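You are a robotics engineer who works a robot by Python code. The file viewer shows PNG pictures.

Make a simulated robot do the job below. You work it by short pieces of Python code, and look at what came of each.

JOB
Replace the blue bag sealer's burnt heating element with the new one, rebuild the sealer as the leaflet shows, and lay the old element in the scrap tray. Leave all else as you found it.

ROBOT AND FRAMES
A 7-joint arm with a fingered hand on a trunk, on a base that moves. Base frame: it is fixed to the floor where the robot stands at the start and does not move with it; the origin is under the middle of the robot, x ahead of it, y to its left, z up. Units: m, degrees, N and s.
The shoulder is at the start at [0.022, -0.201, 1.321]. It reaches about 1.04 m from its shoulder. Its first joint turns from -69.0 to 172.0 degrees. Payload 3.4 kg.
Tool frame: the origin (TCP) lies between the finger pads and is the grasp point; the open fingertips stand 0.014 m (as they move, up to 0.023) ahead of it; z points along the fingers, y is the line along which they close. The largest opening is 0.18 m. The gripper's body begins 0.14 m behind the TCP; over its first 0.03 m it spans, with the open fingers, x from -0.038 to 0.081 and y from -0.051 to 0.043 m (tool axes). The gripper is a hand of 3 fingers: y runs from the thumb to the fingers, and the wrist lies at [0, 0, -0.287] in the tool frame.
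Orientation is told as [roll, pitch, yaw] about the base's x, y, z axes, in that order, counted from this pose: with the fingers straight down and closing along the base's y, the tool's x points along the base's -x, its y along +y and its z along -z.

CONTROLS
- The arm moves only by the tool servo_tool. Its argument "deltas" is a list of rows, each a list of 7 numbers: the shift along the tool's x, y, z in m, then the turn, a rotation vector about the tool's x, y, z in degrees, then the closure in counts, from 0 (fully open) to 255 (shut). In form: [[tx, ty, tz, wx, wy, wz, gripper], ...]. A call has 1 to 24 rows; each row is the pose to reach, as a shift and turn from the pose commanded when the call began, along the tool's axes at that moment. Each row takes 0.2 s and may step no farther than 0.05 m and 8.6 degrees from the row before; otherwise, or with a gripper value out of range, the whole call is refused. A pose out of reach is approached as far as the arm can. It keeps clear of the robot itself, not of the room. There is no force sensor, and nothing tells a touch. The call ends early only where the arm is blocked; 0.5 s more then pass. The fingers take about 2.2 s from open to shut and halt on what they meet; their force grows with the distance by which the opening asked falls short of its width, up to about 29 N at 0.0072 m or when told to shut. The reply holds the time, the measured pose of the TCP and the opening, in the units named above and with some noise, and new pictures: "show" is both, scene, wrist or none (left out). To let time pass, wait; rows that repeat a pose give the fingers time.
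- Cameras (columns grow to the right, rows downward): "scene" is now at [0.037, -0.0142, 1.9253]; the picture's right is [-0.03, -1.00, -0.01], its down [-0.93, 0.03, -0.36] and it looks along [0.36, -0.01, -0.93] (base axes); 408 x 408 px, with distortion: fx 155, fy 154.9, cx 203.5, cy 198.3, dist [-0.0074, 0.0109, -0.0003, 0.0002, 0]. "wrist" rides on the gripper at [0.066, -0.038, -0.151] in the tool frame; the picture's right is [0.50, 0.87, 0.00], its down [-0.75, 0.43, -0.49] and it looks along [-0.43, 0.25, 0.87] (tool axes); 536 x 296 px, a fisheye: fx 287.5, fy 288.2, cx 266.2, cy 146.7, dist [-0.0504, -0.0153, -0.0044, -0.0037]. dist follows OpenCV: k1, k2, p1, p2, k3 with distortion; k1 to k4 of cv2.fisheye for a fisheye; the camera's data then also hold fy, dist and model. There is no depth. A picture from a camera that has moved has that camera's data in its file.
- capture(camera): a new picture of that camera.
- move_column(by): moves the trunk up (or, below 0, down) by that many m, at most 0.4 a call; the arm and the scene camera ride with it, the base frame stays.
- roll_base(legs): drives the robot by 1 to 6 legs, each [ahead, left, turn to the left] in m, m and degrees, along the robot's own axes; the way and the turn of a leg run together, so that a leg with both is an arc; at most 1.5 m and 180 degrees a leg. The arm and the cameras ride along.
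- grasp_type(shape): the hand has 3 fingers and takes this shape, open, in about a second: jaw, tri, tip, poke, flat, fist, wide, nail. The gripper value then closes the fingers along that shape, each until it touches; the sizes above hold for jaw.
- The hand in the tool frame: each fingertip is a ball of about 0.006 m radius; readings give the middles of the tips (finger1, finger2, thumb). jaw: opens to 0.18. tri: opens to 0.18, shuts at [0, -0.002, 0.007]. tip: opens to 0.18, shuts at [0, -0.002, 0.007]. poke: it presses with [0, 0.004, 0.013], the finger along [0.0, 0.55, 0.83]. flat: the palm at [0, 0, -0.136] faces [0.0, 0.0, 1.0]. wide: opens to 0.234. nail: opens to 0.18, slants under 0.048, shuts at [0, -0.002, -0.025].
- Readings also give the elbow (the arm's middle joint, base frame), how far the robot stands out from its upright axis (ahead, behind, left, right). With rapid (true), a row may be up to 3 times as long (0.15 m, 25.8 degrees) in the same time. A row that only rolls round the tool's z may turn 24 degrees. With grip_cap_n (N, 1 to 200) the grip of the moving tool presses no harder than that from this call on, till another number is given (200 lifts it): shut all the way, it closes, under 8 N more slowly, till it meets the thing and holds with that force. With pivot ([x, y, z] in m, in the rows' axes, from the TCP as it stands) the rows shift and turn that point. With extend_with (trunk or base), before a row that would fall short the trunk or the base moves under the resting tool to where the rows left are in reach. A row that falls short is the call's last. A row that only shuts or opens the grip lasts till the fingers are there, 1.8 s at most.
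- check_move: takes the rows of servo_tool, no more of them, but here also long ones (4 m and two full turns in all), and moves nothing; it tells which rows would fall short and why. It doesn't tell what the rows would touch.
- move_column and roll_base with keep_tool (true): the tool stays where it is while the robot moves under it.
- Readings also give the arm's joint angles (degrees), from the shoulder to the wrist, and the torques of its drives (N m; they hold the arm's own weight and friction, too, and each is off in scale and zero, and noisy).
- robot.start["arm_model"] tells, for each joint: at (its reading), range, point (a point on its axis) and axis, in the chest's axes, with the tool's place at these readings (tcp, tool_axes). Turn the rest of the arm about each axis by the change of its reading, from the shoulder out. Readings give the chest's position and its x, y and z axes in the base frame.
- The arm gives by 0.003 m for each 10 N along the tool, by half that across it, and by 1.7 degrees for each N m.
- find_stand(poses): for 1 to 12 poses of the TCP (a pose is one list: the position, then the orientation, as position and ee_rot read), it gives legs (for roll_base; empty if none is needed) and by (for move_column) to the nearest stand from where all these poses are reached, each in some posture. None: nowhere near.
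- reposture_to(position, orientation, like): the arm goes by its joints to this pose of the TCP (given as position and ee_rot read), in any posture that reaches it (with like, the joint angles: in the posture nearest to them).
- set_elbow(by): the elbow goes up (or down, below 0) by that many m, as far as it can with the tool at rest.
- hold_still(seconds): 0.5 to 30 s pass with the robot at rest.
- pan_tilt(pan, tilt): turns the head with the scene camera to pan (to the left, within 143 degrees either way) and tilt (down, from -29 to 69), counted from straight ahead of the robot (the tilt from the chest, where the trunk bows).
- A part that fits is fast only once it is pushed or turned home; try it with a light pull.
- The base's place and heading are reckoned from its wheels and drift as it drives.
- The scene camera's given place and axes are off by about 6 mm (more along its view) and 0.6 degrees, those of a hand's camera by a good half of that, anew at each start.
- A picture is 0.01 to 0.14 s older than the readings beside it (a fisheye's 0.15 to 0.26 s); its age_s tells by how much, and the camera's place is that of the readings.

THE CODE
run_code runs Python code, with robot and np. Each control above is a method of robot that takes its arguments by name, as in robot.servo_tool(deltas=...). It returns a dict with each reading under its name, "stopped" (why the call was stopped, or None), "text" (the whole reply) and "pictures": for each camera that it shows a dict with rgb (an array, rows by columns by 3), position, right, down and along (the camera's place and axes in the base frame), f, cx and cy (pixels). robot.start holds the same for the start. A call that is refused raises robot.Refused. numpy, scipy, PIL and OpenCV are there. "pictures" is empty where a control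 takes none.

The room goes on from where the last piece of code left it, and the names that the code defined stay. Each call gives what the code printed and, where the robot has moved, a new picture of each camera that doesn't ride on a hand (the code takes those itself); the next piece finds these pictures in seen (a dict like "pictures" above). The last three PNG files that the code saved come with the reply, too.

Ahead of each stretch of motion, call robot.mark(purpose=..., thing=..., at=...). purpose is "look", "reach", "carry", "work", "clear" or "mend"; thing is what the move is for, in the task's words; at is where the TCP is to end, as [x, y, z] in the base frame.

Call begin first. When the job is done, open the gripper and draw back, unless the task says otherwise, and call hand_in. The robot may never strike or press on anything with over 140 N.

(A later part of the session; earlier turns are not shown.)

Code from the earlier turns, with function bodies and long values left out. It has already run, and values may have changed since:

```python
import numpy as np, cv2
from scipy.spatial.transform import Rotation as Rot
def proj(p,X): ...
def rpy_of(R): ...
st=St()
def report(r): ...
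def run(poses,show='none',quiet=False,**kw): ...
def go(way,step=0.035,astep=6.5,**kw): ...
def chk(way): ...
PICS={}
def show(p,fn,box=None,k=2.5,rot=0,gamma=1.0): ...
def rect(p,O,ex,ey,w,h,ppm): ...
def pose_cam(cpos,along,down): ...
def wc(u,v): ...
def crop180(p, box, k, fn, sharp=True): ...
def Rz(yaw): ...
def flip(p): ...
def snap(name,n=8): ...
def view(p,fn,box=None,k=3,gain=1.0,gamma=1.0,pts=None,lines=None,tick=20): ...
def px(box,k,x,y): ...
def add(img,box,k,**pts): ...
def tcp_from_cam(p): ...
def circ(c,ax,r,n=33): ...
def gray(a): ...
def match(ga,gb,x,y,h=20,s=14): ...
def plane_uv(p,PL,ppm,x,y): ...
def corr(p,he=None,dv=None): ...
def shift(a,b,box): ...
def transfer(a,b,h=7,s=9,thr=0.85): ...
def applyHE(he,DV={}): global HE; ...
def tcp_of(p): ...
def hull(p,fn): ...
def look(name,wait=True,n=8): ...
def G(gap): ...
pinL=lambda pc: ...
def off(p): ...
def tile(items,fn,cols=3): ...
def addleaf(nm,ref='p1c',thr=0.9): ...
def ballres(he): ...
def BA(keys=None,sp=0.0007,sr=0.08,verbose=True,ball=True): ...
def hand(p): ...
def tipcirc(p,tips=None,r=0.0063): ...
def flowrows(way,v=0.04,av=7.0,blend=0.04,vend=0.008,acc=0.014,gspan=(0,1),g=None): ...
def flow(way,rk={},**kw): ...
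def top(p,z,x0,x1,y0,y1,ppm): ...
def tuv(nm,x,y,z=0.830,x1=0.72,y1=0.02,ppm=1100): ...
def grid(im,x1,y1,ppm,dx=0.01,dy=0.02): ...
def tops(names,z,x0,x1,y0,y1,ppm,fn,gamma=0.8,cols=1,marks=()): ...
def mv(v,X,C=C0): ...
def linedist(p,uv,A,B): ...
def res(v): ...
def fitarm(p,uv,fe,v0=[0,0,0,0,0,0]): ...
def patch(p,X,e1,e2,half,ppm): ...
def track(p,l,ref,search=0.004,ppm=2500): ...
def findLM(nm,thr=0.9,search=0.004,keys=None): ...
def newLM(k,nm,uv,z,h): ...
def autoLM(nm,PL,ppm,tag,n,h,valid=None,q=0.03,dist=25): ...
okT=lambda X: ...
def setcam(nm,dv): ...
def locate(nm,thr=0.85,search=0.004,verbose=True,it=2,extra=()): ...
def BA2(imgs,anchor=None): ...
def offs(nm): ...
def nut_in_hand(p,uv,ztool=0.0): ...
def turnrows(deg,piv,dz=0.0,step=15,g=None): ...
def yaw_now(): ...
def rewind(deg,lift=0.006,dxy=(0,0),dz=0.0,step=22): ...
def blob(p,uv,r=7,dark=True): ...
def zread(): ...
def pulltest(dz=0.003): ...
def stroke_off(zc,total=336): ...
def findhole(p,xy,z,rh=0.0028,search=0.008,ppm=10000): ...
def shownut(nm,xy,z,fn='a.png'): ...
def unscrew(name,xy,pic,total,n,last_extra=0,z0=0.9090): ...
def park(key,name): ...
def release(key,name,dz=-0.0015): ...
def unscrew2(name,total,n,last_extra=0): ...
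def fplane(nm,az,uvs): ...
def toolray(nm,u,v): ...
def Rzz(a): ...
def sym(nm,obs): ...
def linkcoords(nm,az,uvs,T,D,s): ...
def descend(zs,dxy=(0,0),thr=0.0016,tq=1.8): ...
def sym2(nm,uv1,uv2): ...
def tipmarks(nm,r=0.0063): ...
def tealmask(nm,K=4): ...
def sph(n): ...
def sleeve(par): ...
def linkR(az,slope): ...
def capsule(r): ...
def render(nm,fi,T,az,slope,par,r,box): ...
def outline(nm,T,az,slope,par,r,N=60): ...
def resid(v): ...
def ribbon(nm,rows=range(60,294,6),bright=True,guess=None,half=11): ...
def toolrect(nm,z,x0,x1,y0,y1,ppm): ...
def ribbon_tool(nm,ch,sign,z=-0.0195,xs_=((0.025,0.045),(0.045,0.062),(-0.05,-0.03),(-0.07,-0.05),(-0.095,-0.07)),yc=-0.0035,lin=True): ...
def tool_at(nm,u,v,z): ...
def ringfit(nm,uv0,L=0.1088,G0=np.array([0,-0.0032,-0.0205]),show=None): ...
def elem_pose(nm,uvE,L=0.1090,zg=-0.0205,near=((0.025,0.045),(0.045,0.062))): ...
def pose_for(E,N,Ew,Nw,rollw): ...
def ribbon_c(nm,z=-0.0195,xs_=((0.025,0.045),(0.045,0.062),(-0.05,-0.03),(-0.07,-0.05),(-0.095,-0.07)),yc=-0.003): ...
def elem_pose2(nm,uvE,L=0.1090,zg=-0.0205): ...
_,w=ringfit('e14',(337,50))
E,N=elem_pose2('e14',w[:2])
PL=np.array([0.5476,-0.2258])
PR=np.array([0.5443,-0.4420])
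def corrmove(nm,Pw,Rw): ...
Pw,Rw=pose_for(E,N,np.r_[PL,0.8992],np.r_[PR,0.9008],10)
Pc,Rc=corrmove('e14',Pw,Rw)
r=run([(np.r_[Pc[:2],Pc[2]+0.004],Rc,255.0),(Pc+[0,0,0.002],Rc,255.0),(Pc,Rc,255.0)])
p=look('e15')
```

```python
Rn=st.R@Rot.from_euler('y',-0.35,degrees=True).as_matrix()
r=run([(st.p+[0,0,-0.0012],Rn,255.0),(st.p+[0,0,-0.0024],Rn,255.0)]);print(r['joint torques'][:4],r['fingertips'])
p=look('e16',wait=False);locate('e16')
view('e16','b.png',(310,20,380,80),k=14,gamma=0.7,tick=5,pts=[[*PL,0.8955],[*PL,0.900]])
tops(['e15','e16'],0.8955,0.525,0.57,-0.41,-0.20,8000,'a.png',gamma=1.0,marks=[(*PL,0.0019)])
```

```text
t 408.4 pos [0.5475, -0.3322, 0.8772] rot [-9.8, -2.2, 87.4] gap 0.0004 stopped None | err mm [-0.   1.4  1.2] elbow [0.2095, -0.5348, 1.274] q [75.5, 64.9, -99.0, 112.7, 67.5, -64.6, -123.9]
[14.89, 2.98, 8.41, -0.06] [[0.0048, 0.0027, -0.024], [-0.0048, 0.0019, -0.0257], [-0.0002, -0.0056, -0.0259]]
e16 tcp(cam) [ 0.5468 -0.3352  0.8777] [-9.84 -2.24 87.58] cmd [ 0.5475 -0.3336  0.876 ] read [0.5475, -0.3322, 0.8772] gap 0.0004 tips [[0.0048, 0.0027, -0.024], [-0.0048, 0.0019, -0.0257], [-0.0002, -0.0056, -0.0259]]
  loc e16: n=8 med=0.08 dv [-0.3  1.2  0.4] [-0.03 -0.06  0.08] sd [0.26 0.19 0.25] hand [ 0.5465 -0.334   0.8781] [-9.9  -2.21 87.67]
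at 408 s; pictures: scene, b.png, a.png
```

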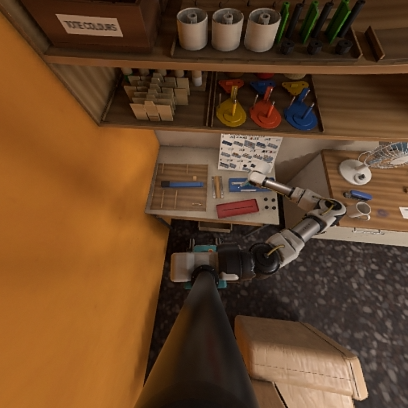

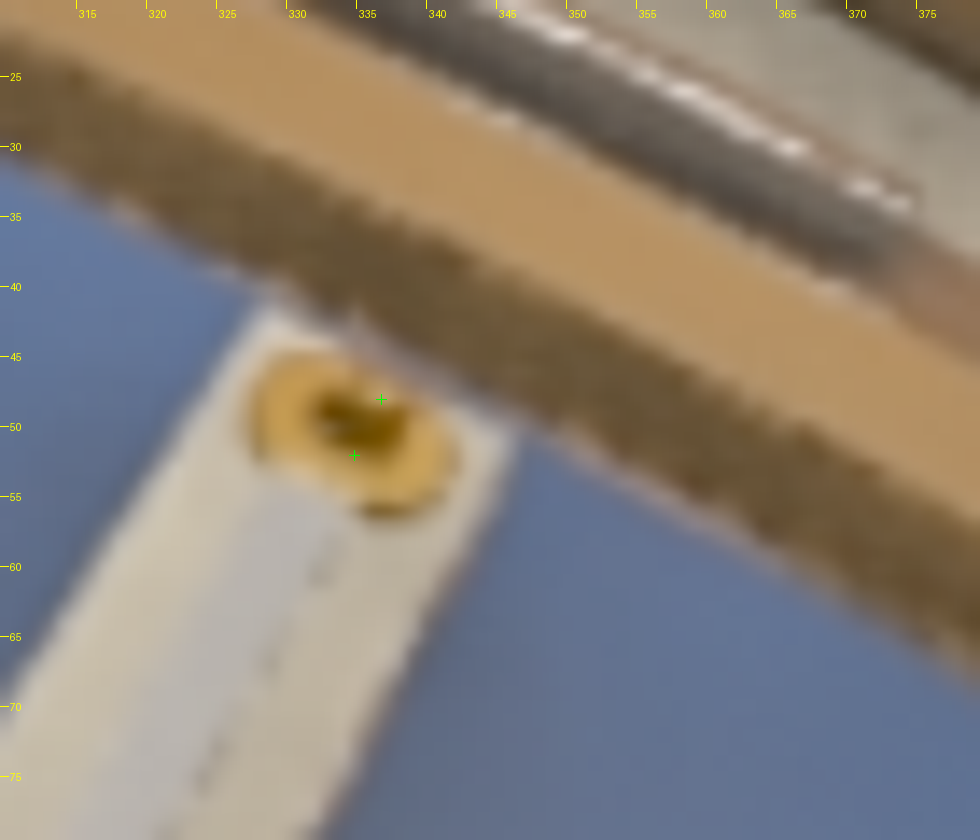

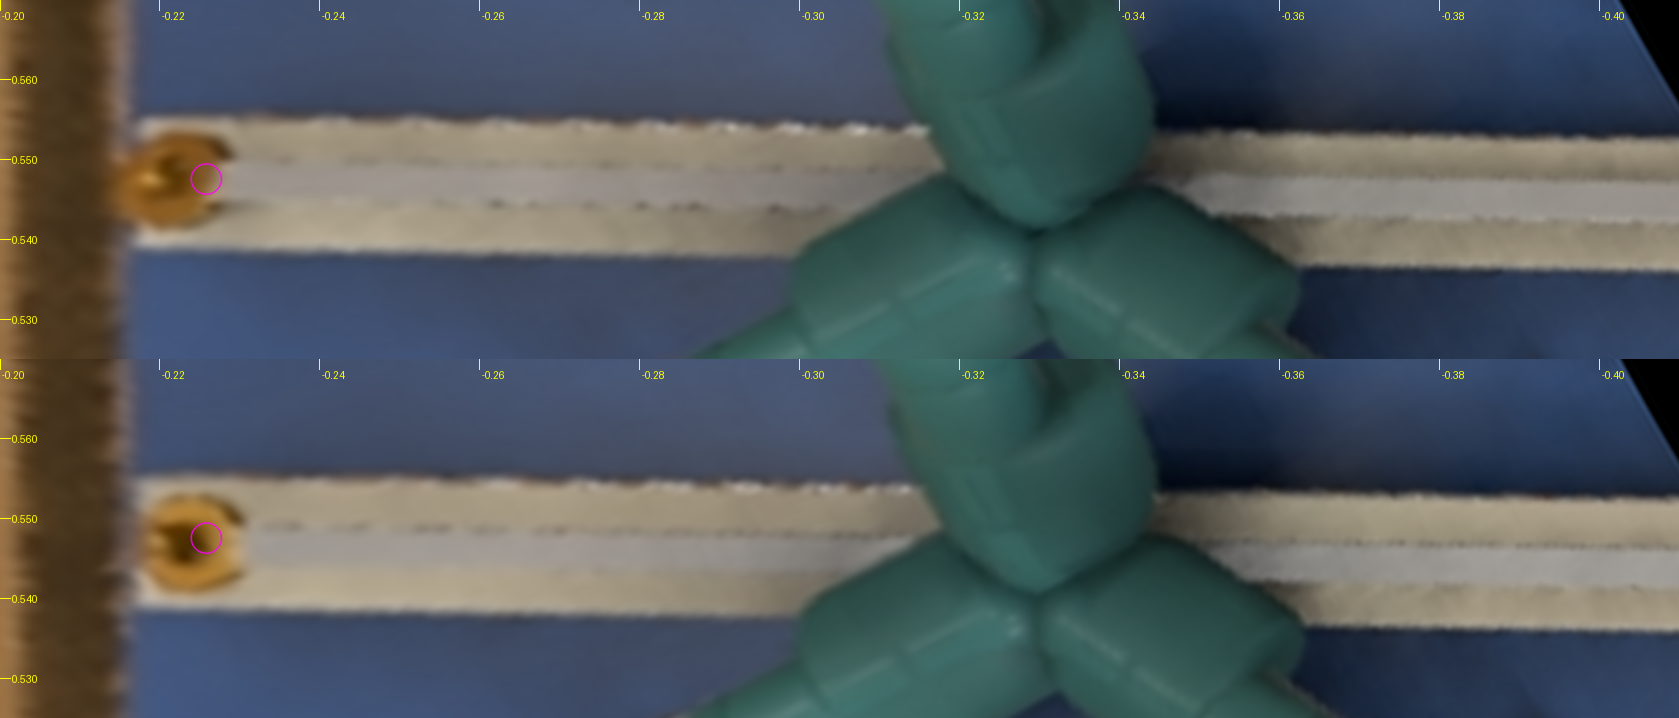

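```python
robot.mark(purpose='clear',thing='new heating element',at=[0.546,-0.335,0.895])
r=run([(st.p+[0,0,0.0008],st.R,G(0.013)),(st.p+[0,0,0.005],st.R,G(0.014))],quiet=True);print(r['fingertips'])
robot.mark(purpose='look',thing='right eyelet of the new heating element',at=[0.53,-0.39,0.915])
r=flow([(st.p+[0,0,0.018],None),([0.535,-0.39,0.915],Rz(100))],v=0.025,av=7,vend=0.005,acc=0.010,blend=0.012)
p=look('e17');locate('e17')
view('e17','a.png',k=2.5,gamma=0.8)
tops(['e17'],0.8968,0.525,0.57,-0.46,-0.21,7000,'b.png',gamma=1.0,marks=[(*PL,0.0019),(*PR,0.0019)])
```

```text
[[0.0124, 0.0068, -0.0239], [-0.0116, 0.0064, -0.0247], [0.0007, -0.0125, -0.0245]]
t 411.4 pos [0.5345, -0.3891, 0.9157] rot [0.0, 0.2, 100.0] gap 0.0137 stopped None | err mm [-0.5  0.9  0.7] elbow [0.2095, -0.535, 1.2963] q [83.2, 65.4, -99.2, 105.9, 82.2, -75.9, -148.2]
e17 tcp(cam) [ 0.5343 -0.3908  0.9159] [-0.11  0.12 99.89] cmd [ 0.535 -0.39   0.915] read [0.5344, -0.3891, 0.9157] gap 0.0137 tips [[0.0123, 0.007, -0.0255], [-0.0116, 0.0064, -0.0247], [0.0007, -0.0125, -0.0245]]
  loc e17: n=8 med=0.22 dv [-0.6 -0.2 -0. ] [-0.02 -0.02  0.14] sd [0.28 0.28 0.45] hand [ 0.5337 -0.391   0.9159] [ -0.13   0.14 100.03]
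at 412 s; pictures: scene, a.png, b.png
```

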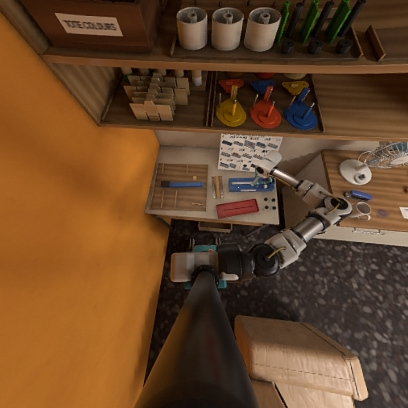

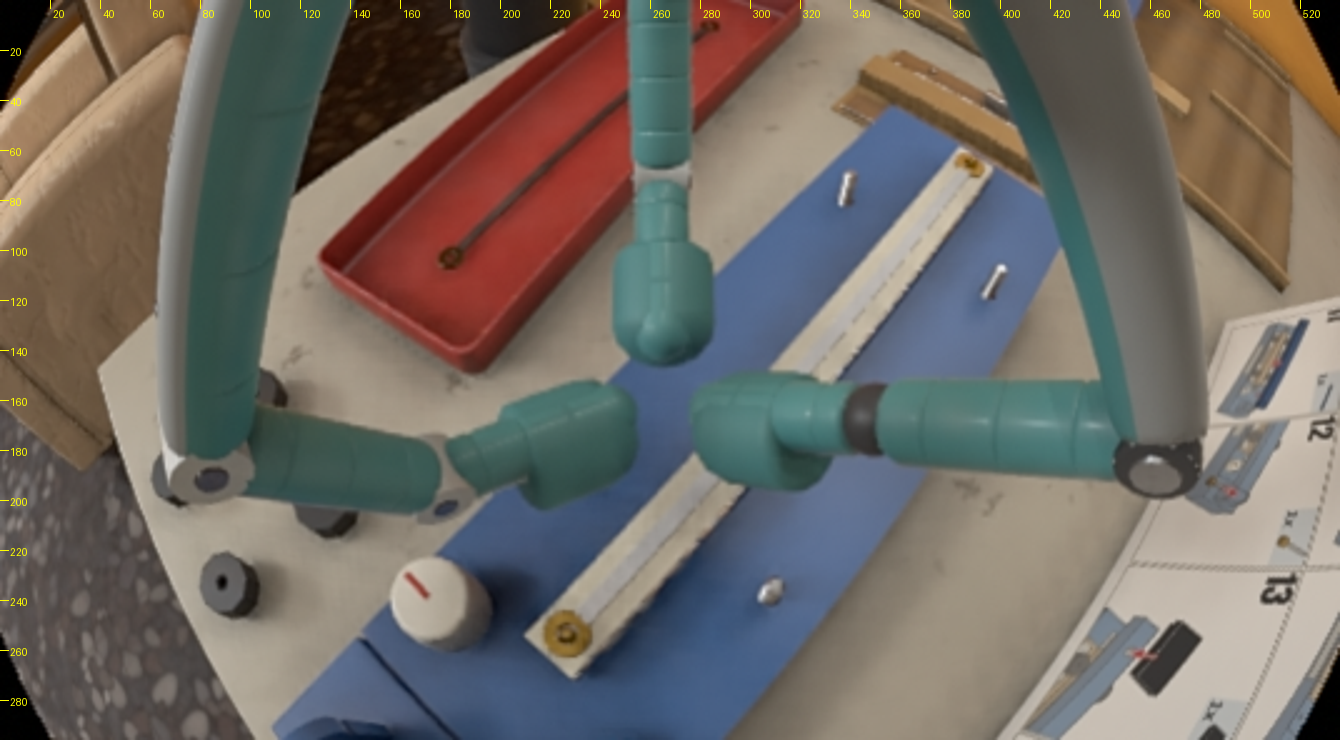

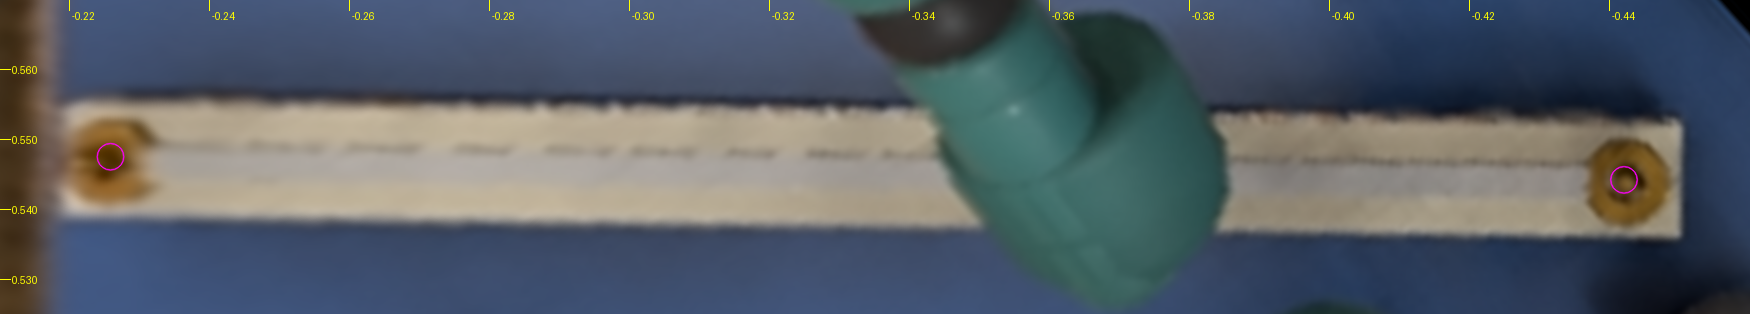

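```python
tile([('e17',(205,232,250,277),18,dict(gamma=0.8,tick=5)),('n27',(211,235,256,280),18,dict(gamma=0.8,tick=5))],'a.png',cols=2)
tops(['e17','e13','e1'],0.902,0.50,0.59,-0.42,-0.25,7000,'b.png',gamma=0.8)
tops(['e17','e13','e1'],0.886,0.50,0.59,-0.42,-0.25,7000,'c.png',gamma=0.8)
```

```text
at 412 s; pictures: a.png, b.png, c.png
```

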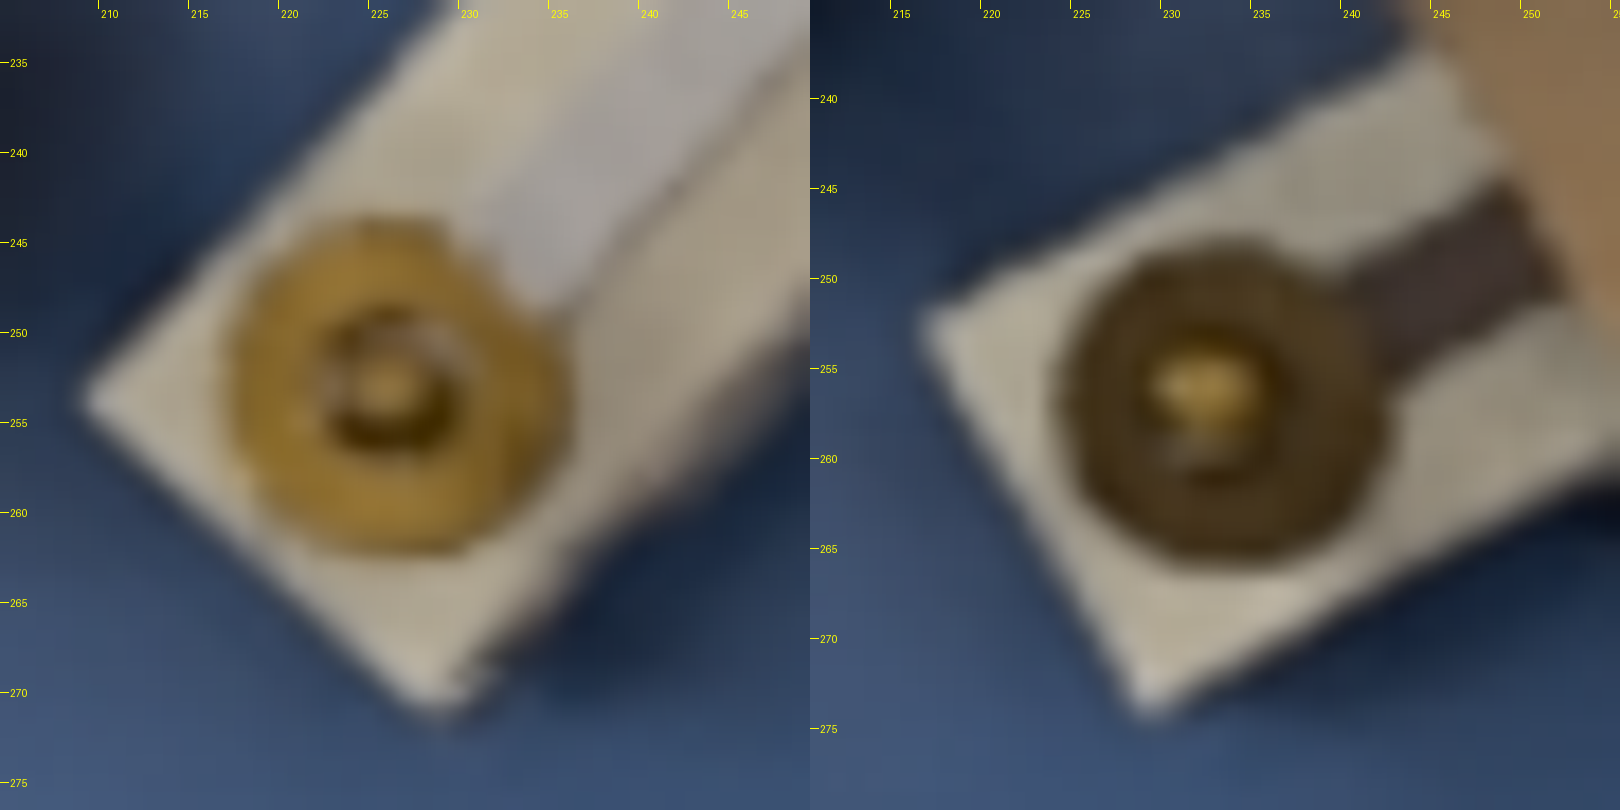

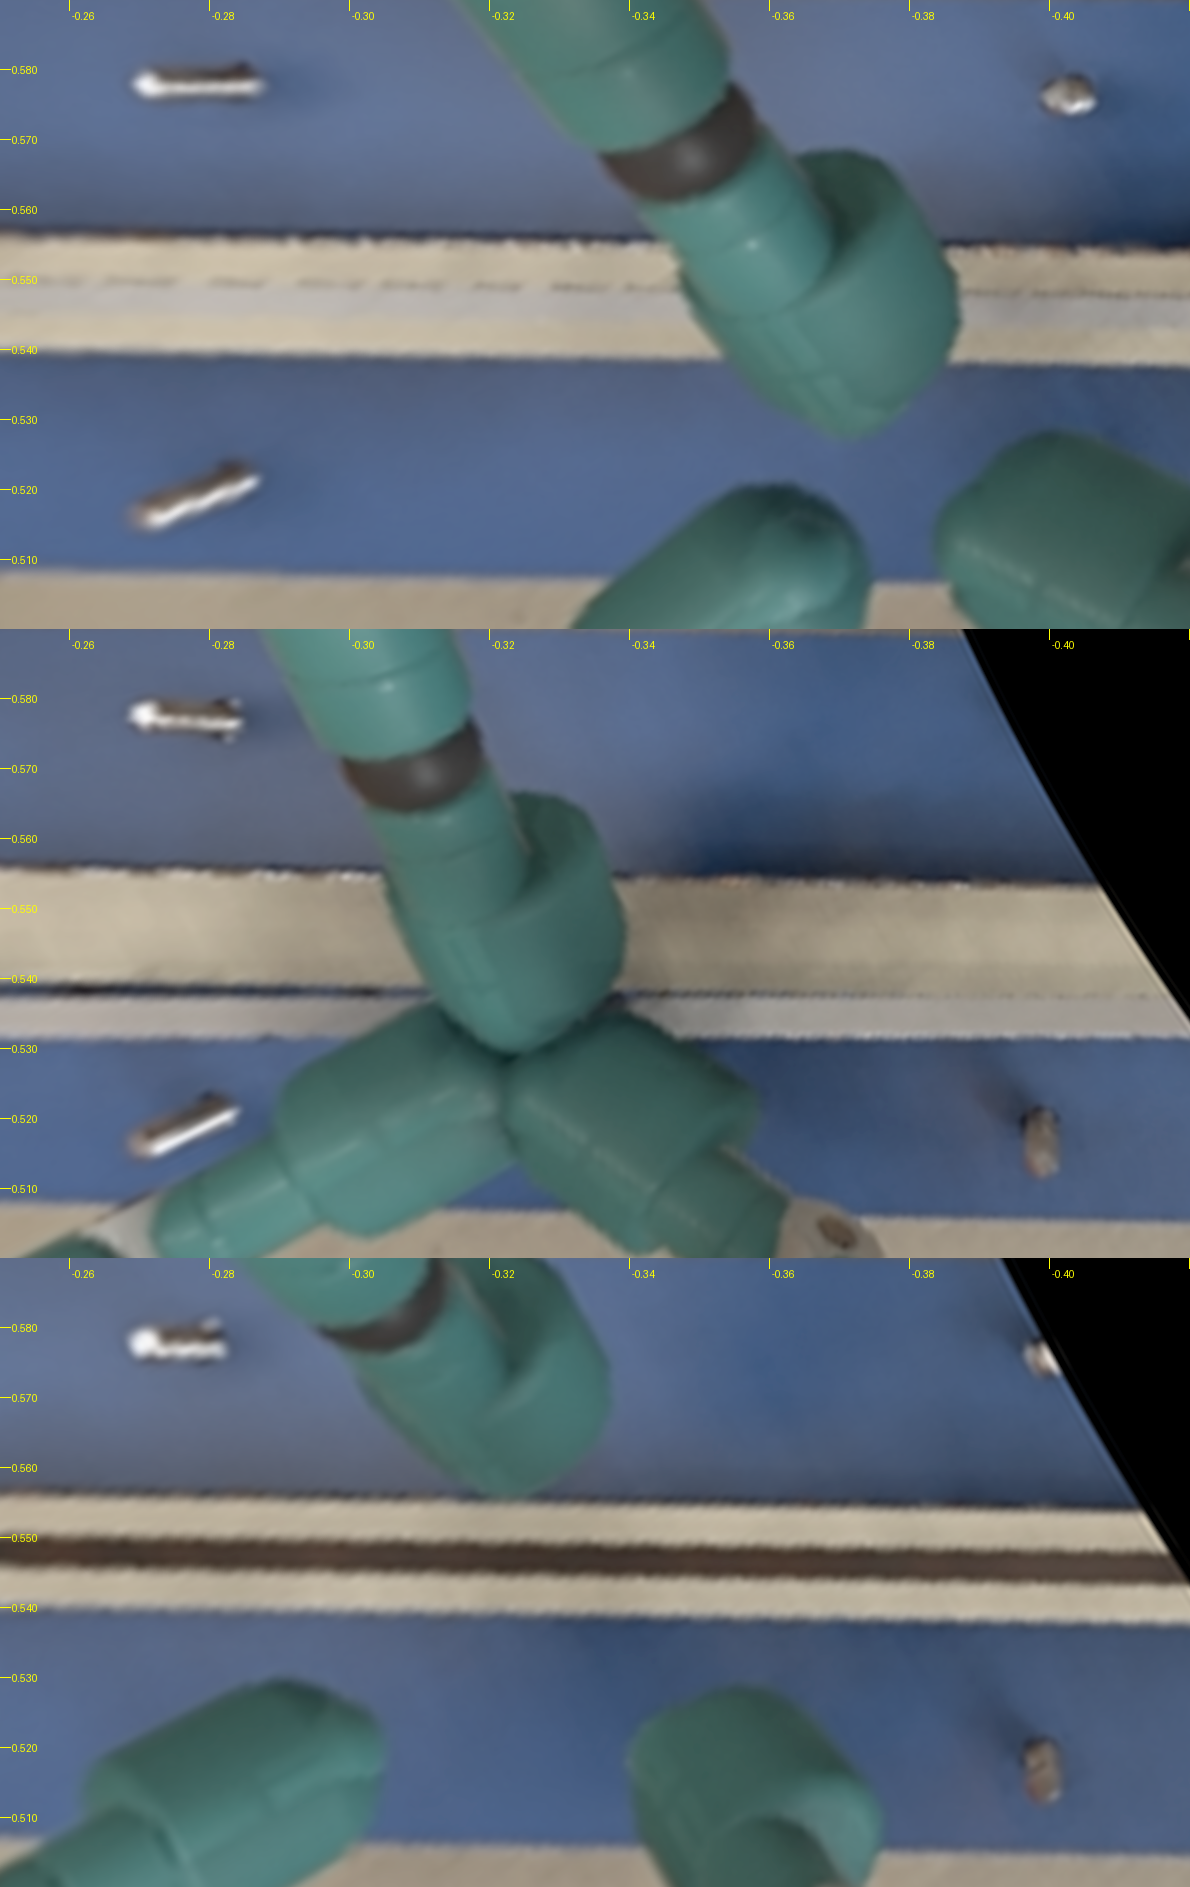

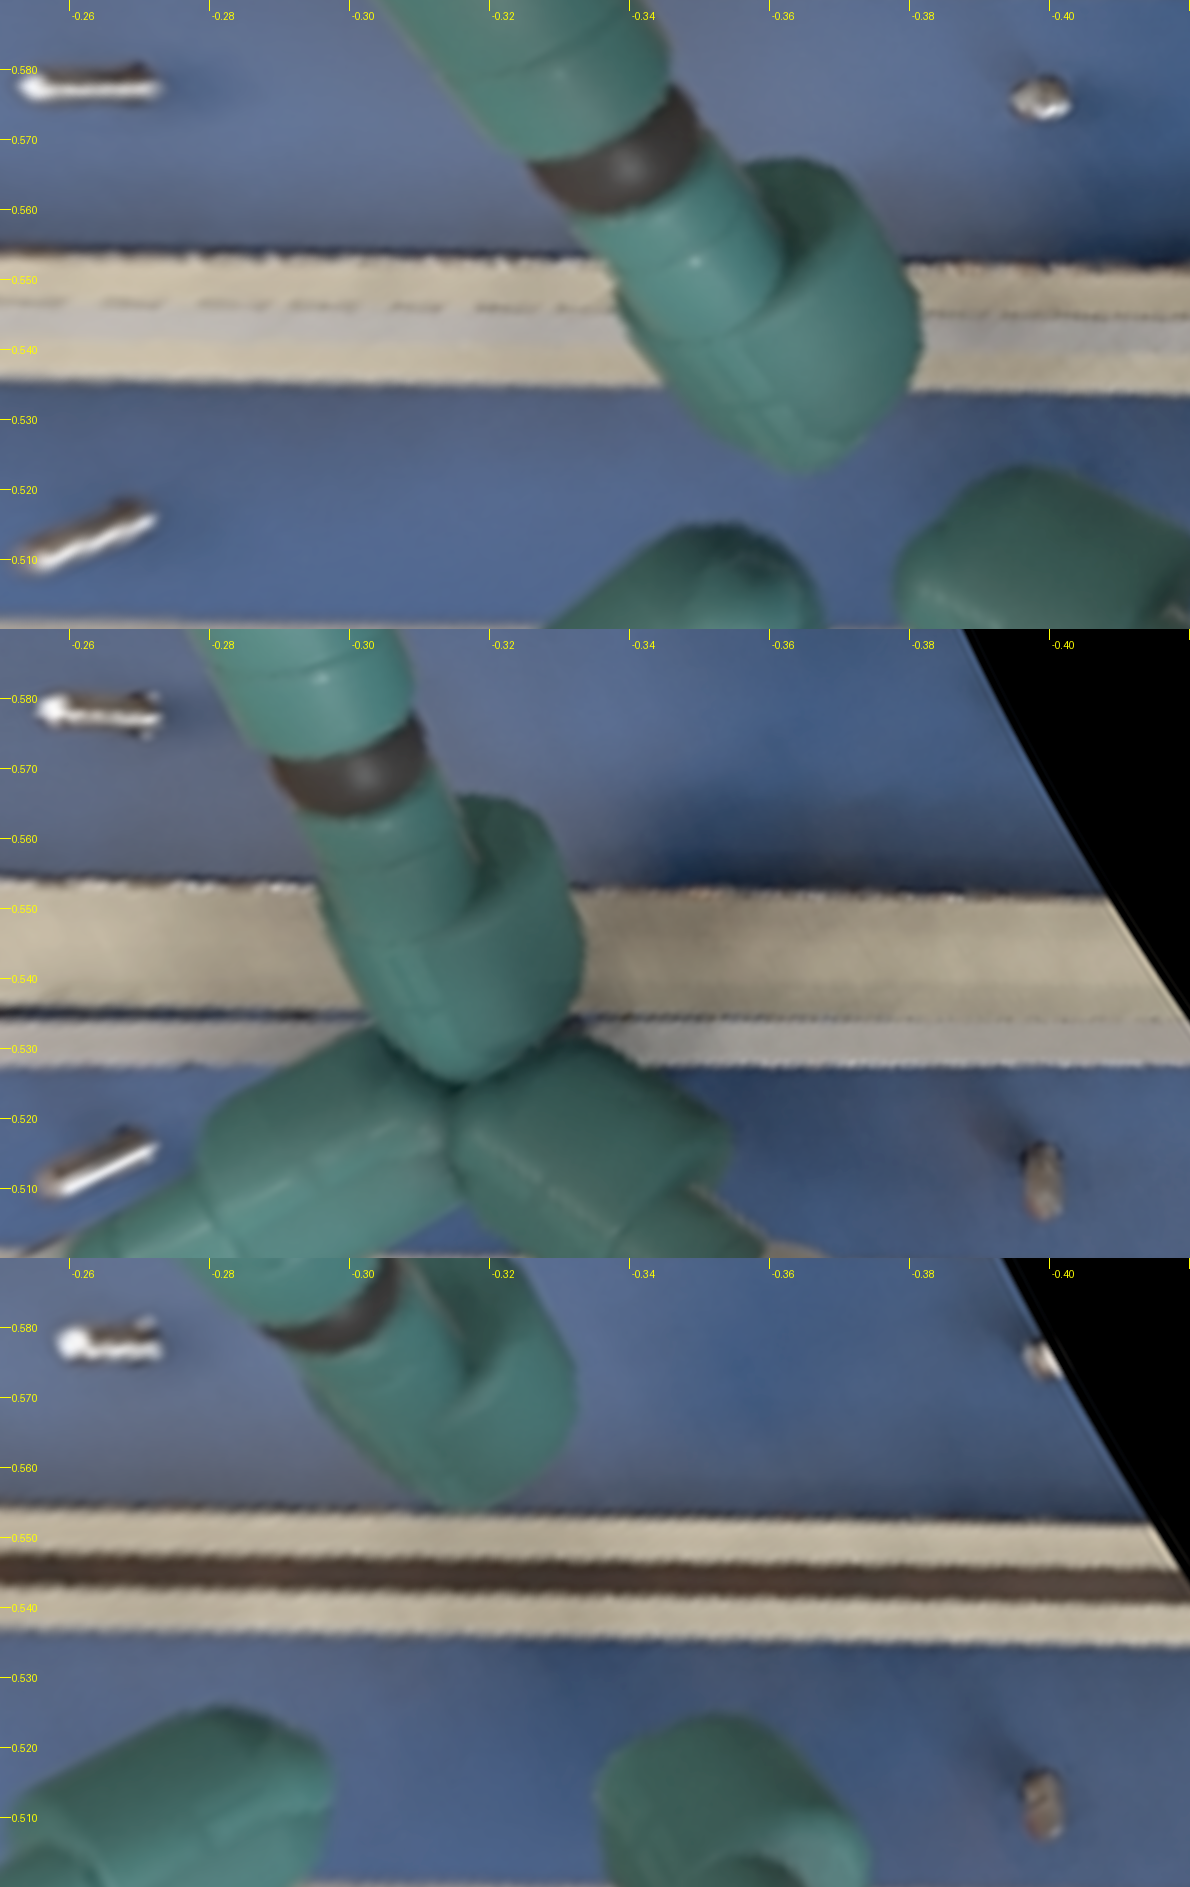

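```python
STUD=dict(BL=np.array([0.5778,-0.2703]),FL=np.array([0.5159,-0.2696]),FR=np.array([0.5139,-0.3993]),BR=np.array([0.5758,-0.4002]))
robot.mark(purpose='reach',thing='cloth with both clamp strips on it',at=[0.55,-0.1095,0.847])
r=flow([([0.54,-0.33,0.935],Rz(75)),([0.55,-0.105,0.928],Rz(0))],v=0.04,av=8.2,vend=0.008,acc=0.014,blend=0.04,g=G(0.04),rk=dict(quiet=True))
r=robot.grasp_type(shape='jaw');st.last=r;st.g=0.0
g1=G(0.036)
zs=[0.927,0.925,0.922,0.918,0.912,0.904,0.895,0.886,0.878,0.872,0.868,0.866]
r=run([(np.array([0.55,-0.105-0.0045*min(1,(i+1)/6),z]),Rz(0),g1*min(1,(i+1)/9)) for i,z in enumerate(zs)])
p=look('s2');locate('s2')
view('s2','a.png',k=2.5,gamma=0.8)
tops(['s2'],0.8433,0.44,0.66,-0.165,-0.065,7000,'b.png',gamma=0.8,marks=tipmarks('s2',0.0061))
```

```text
t 419.1 pos [0.5477, -0.1073, 0.867] rot [0.2, 0.2, 0.0] gap 0.0346 stopped None | err mm [-2.3  2.2  1. ] elbow [0.3405, -0.399, 1.2415] q [76.6, 35.8, -98.0, 104.5, 74.8, -77.5, -18.8]
s2 tcp(cam) [ 0.5493 -0.1104  0.8674] [ 0.11  0.16 -0.11] cmd [ 0.55   -0.1095  0.866 ] read [0.5478, -0.1071, 0.8669] gap 0.0347 tips [[0.0208, 0.0112, 0.0077], [-0.0211, 0.0123, 0.0081], [0.0003, -0.0235, 0.0065]]
  loc s2: n=4 med=0.27 dv [-1.8  0.9 -0.5] [ 0.06  0.05 -0.07] sd [0.39 0.34 0.46] hand [ 0.5475 -0.1096  0.8669] [ 0.17  0.22 -0.18]
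  tip [ 0.5267 -0.0983  0.8593]
  tip [ 0.5686 -0.0973  0.8588]
  tip [ 0.5471 -0.1331  0.8603]
at 420 s; pictures: scene, a.png, b.png
```

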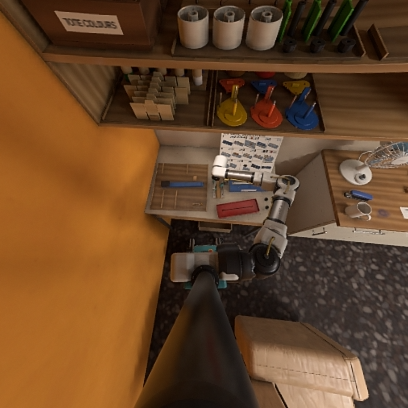

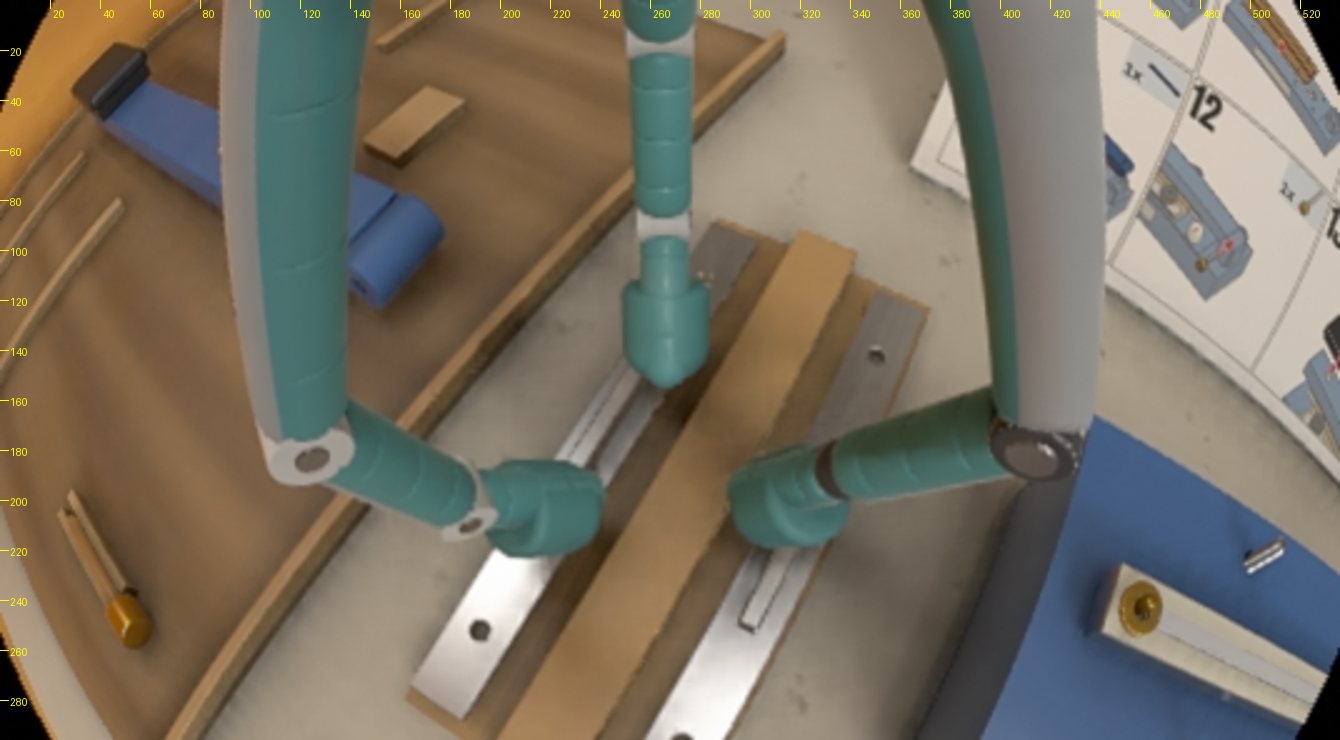

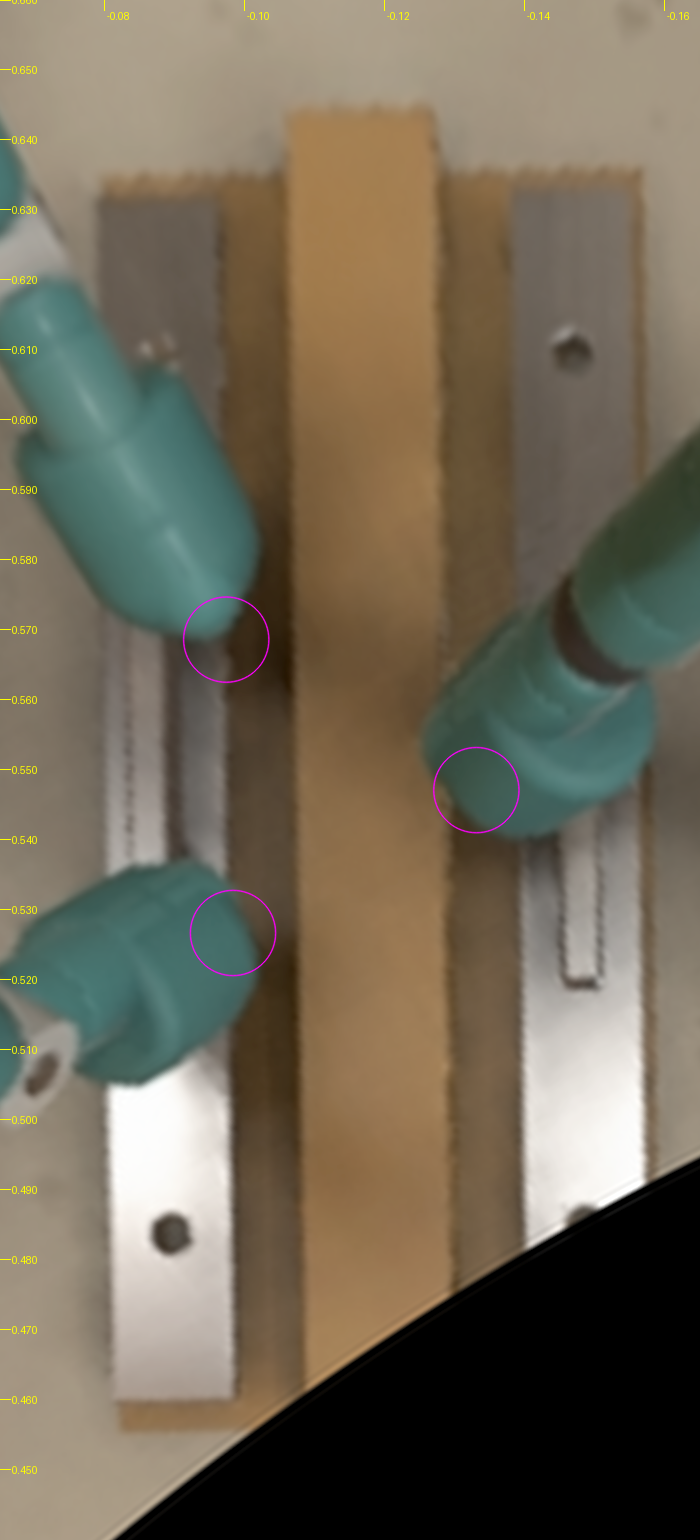

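```python
tops(['s2'],0.8345,0.445,0.655,-0.165,-0.07,7500,'a.png',gamma=0.8)
tile([('s2',(177,237,207,267),12,dict(gamma=0.6,tick=5)),('s2',(335,127,365,157),12,dict(gamma=0.6,tick=5)),('c21',(168,233,198,263),12,dict(gamma=0.6,tick=5)),('c21',(265,83,295,113),12,dict(gamma=0.6,tick=5)),('c19',(169,233,199,263),12,dict(gamma=0.6,tick=5)),('c19',(268,87,298,117),12,dict(gamma=0.6,tick=5)),('c19',(342,117,372,147),12,dict(gamma=0.6,tick=5)),('c20',(342,117,372,147),12,dict(gamma=0.6,tick=5))],'b.png',cols=4)
```

```text
at 420 s; pictures: a.png, b.png
```

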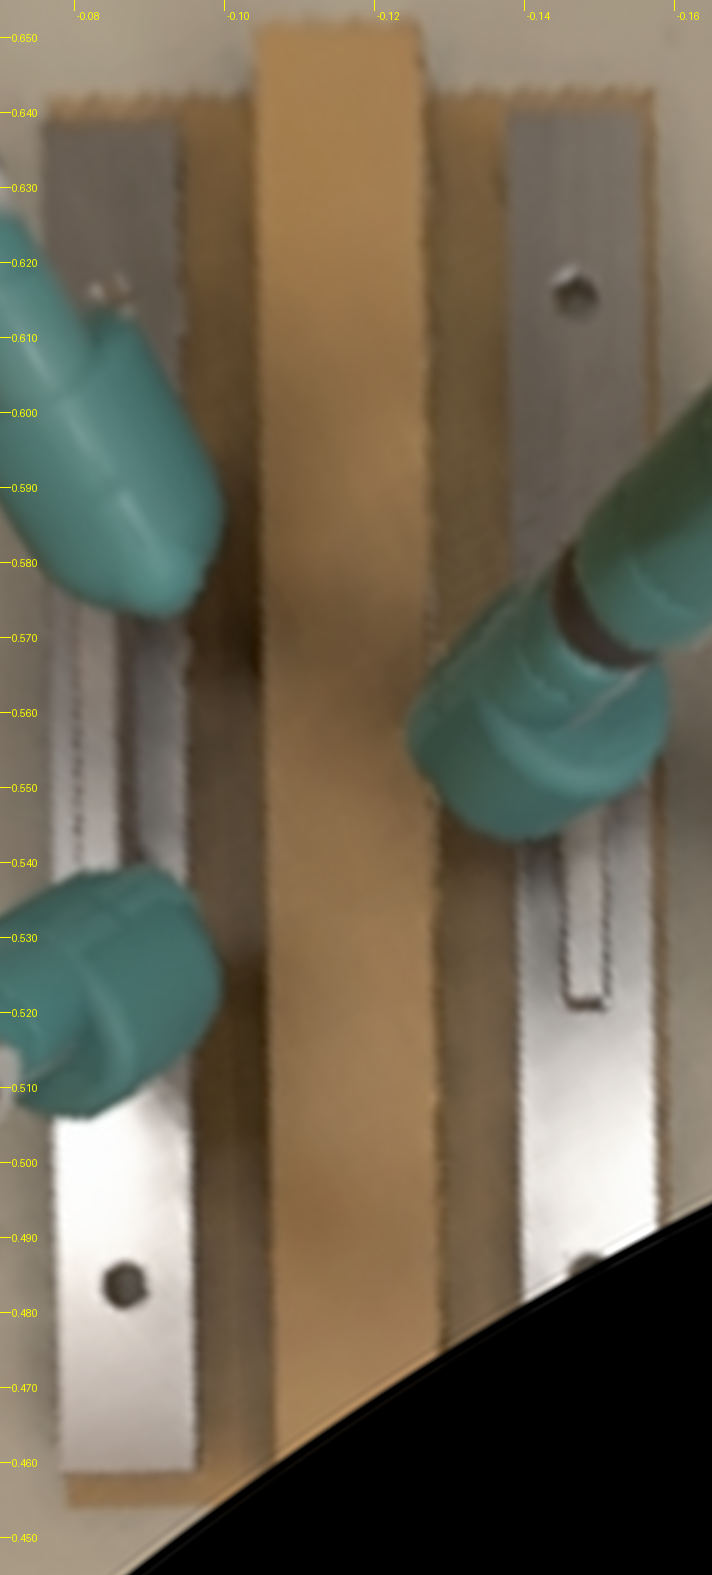

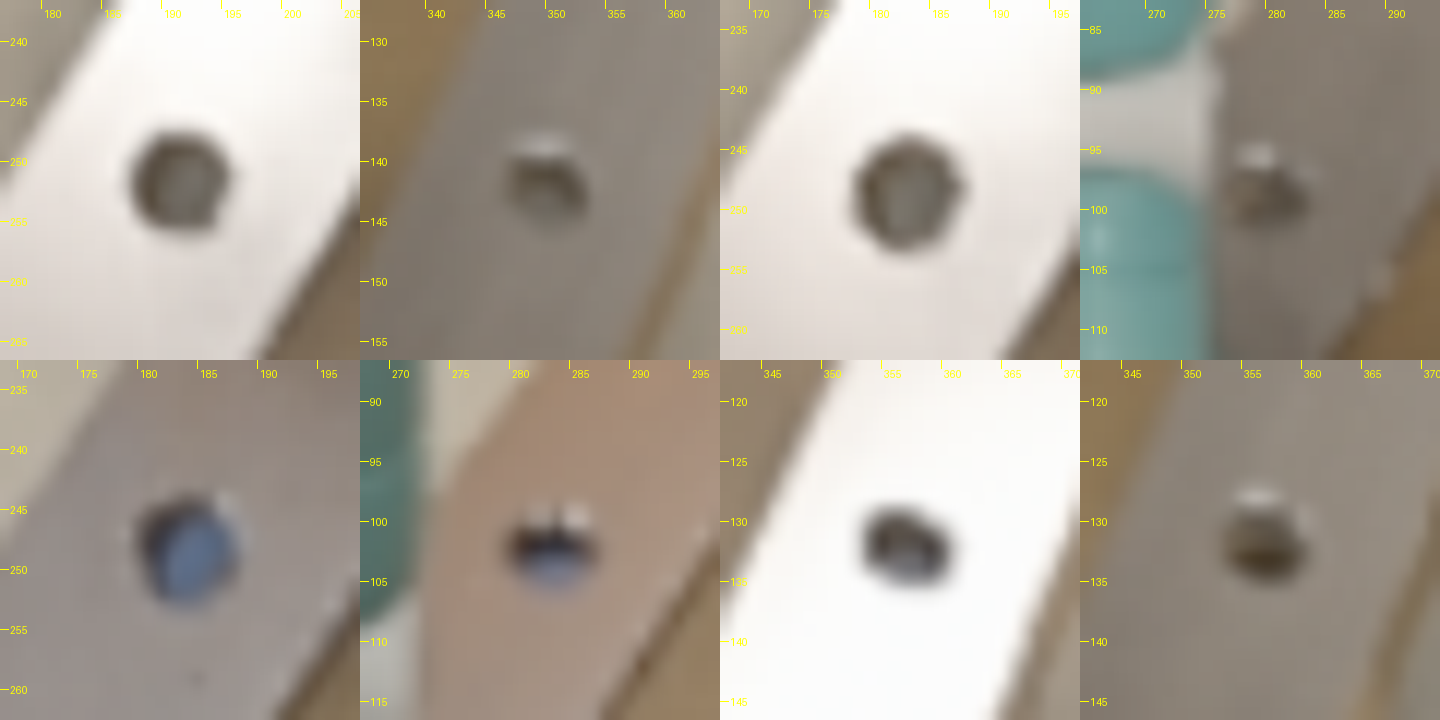

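```python
Pw=np.array([0.5494,-0.1120,0.8473]);Rw=Rz(0.7);Pc,Rc=corrmove('s2',Pw,Rw);print(Pc,rpy_of(Rc))
r=flow([(Pc+[0,0,0.011],Rc),(Pc,Rc)],v=0.008,vend=0.002,acc=0.004,blend=0.003);print(r['joint torques'][:4],r['fingertips'])
r=run([(st.p+[0,0,-0.0005],st.R,255.0)],grip_cap_n=5.5,quiet=True);print(r['position'],r['joint torques'][:4],r['fingertips'])
r=run([(st.p,st.R,255.0)]*3,quiet=True);print(r['position'],r['joint torques'][:4],r['fingertips'])
p=look('s3');locate('s3')
tile([('c17',(130,60,420,296),3.1,dict(gamma=0.7)),('s3',(130,60,420,296),3.1,dict(gamma=0.7))],'a.png',cols=2)
```

```text
[ 0.5519 -0.1119  0.8464] [-0.1699 -0.2149  0.8808]
t 422.0 pos [0.5517, -0.1105, 0.8467] rot [-0.2, -0.1, 0.7] gap 0.036 stopped None | err mm [-0.2  1.4  0.3] elbow [0.3393, -0.3978, 1.232] q [75.0, 35.3, -98.8, 102.7, 72.9, -76.0, -20.1]
[20.15, 2.01, 8.72, 0.32] [[0.0208, 0.0126, 0.007], [-0.0212, 0.0118, 0.0064], [0.0003, -0.0235, 0.0065]]
[0.5525, -0.1108, 0.847] [19.68, 2.07, 7.96, 0.81] [[0.0179, 0.0091, 0.008], [-0.0151, 0.0103, 0.0077], [0.0005, -0.0218, 0.0081]]
[0.5525, -0.1109, 0.8472] [19.36, 1.99, 7.41, 0.71] [[0.0179, 0.0091, 0.008], [-0.0098, 0.0076, 0.0093], [-0.0002, -0.023, 0.0077]]
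s3 tcp(cam) [ 0.5522 -0.1141  0.8466] [-0.17 -0.28  0.64] cmd [ 0.5519 -0.1119  0.8459] read [0.5525, -0.1113, 0.8468] gap 0.0214 tips [[0.0132, 0.0083, 0.0064], [-0.0083, 0.0076, 0.0083], [0.0005, -0.0221, 0.0075]]
  loc s3: n=5 med=0.23 dv [-0.3  1.   1.2] [0.04 0.03 0.05] sd [0.61 0.41 0.56] hand [ 0.5519 -0.113   0.8478] [-0.13 -0.24  0.69]
at 425 s; pictures: scene, a.png
```

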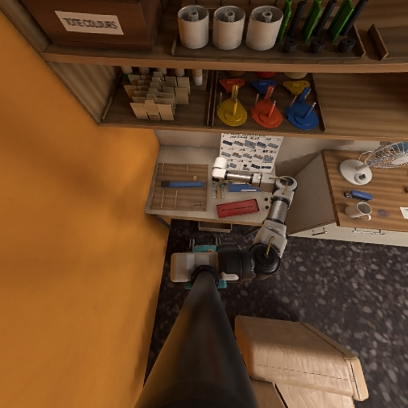

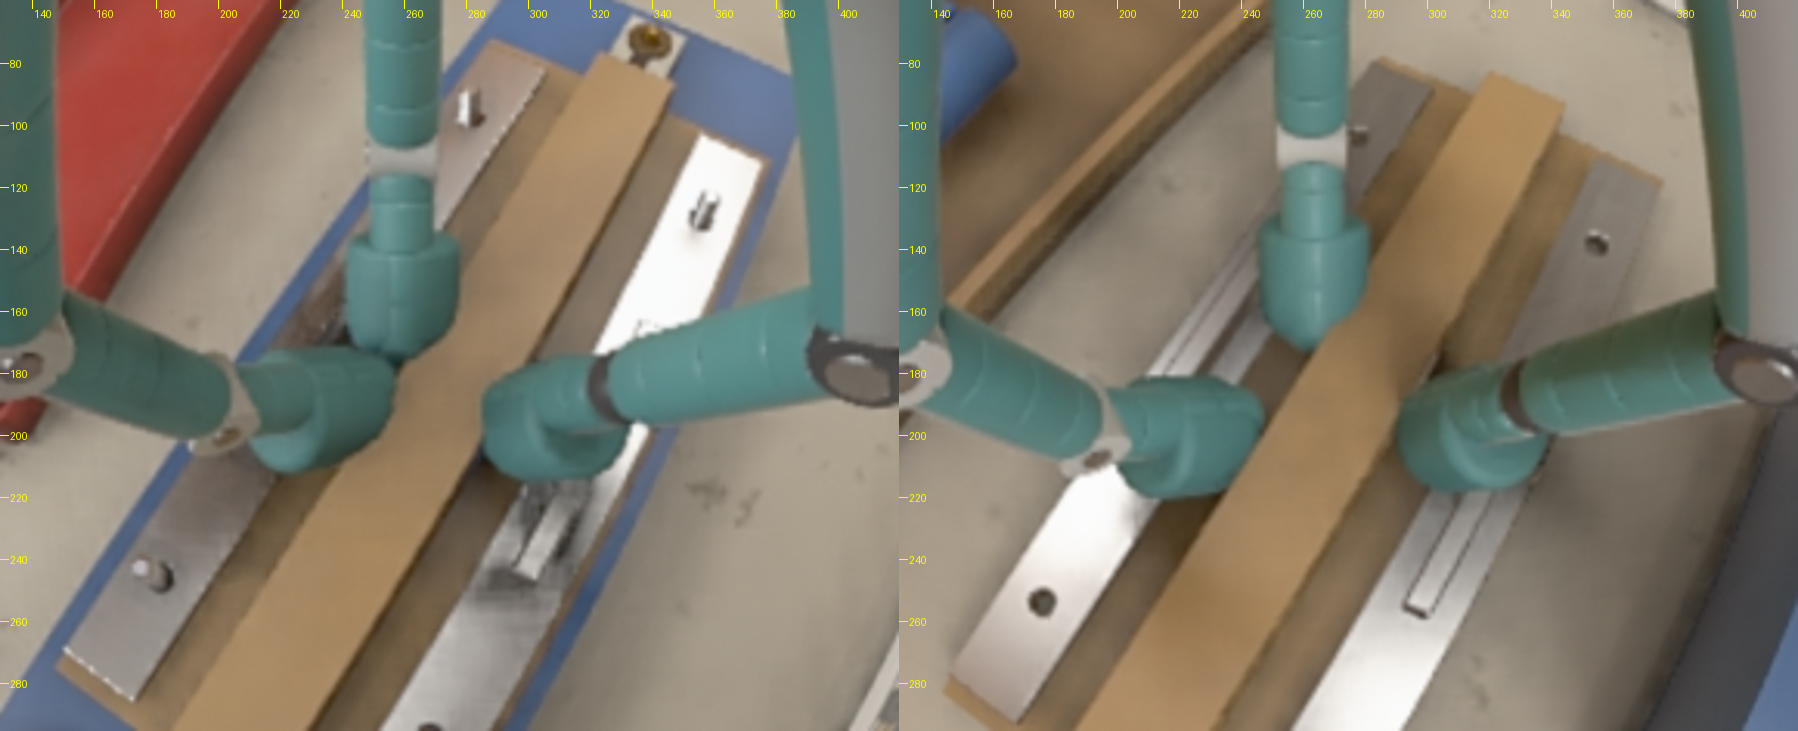

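```python
r=robot.hold_still(seconds=1.0);st.last=r;print(r['fingertips'],r['joint torques'][:4])
robot.mark(purpose='carry',thing='cloth with both clamp strips on it',at=[0.539,-0.335,0.903])
r=run([(st.p+[0,0,d],st.R,255.0) for d in(0.002,0.005,0.009)]);print(r['joint torques'][:4],r['fingertips'])
p=look('s4');locate('s4')
tile([('s3',(130,60,420,296),3.1,dict(gamma=0.7)),('s4',(130,60,420,296),3.1,dict(gamma=0.7))],'a.png',cols=2)
```

```text
[[0.0106, 0.0071, 0.005], [-0.0063, 0.007, 0.0066], [0.0, -0.0214, 0.0067]] [20.27, 0.62, 8.52, 0.86]
t 426.8 pos [0.5519, -0.1114, 0.8533] rot [-0.1, -0.2, 0.8] gap 0.0217 stopped None | err mm [ 0.   0.5 -1.6] elbow [0.3391, -0.4017, 1.2362] q [75.5, 35.5, -98.4, 103.3, 73.4, -76.7, -19.9]
[23.29, 1.35, 10.64, 0.49] [[0.0114, 0.0076, 0.0054], [-0.0051, 0.0068, 0.0069], [-0.0007, -0.0233, 0.0072]]
s4 tcp(cam) [ 0.5509 -0.1136  0.8542] [-0.17 -0.18  0.74] cmd [ 0.5519 -0.1119  0.8549] read [0.5523, -0.1117, 0.8536] gap 0.0219 tips [[0.0114, 0.0076, 0.0054], [-0.0051, 0.0068, 0.0069], [-0.0007, -0.0233, 0.0072]]
  loc s4: n=4 med=0.12 dv [-0.3 -0.8 -0.2] [0.02 0.05 0.06] sd [0.7  0.42 0.53] hand [ 0.5506 -0.1143  0.854 ] [-0.15 -0.13  0.8 ]
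at 427 s; pictures: scene, a.png
```

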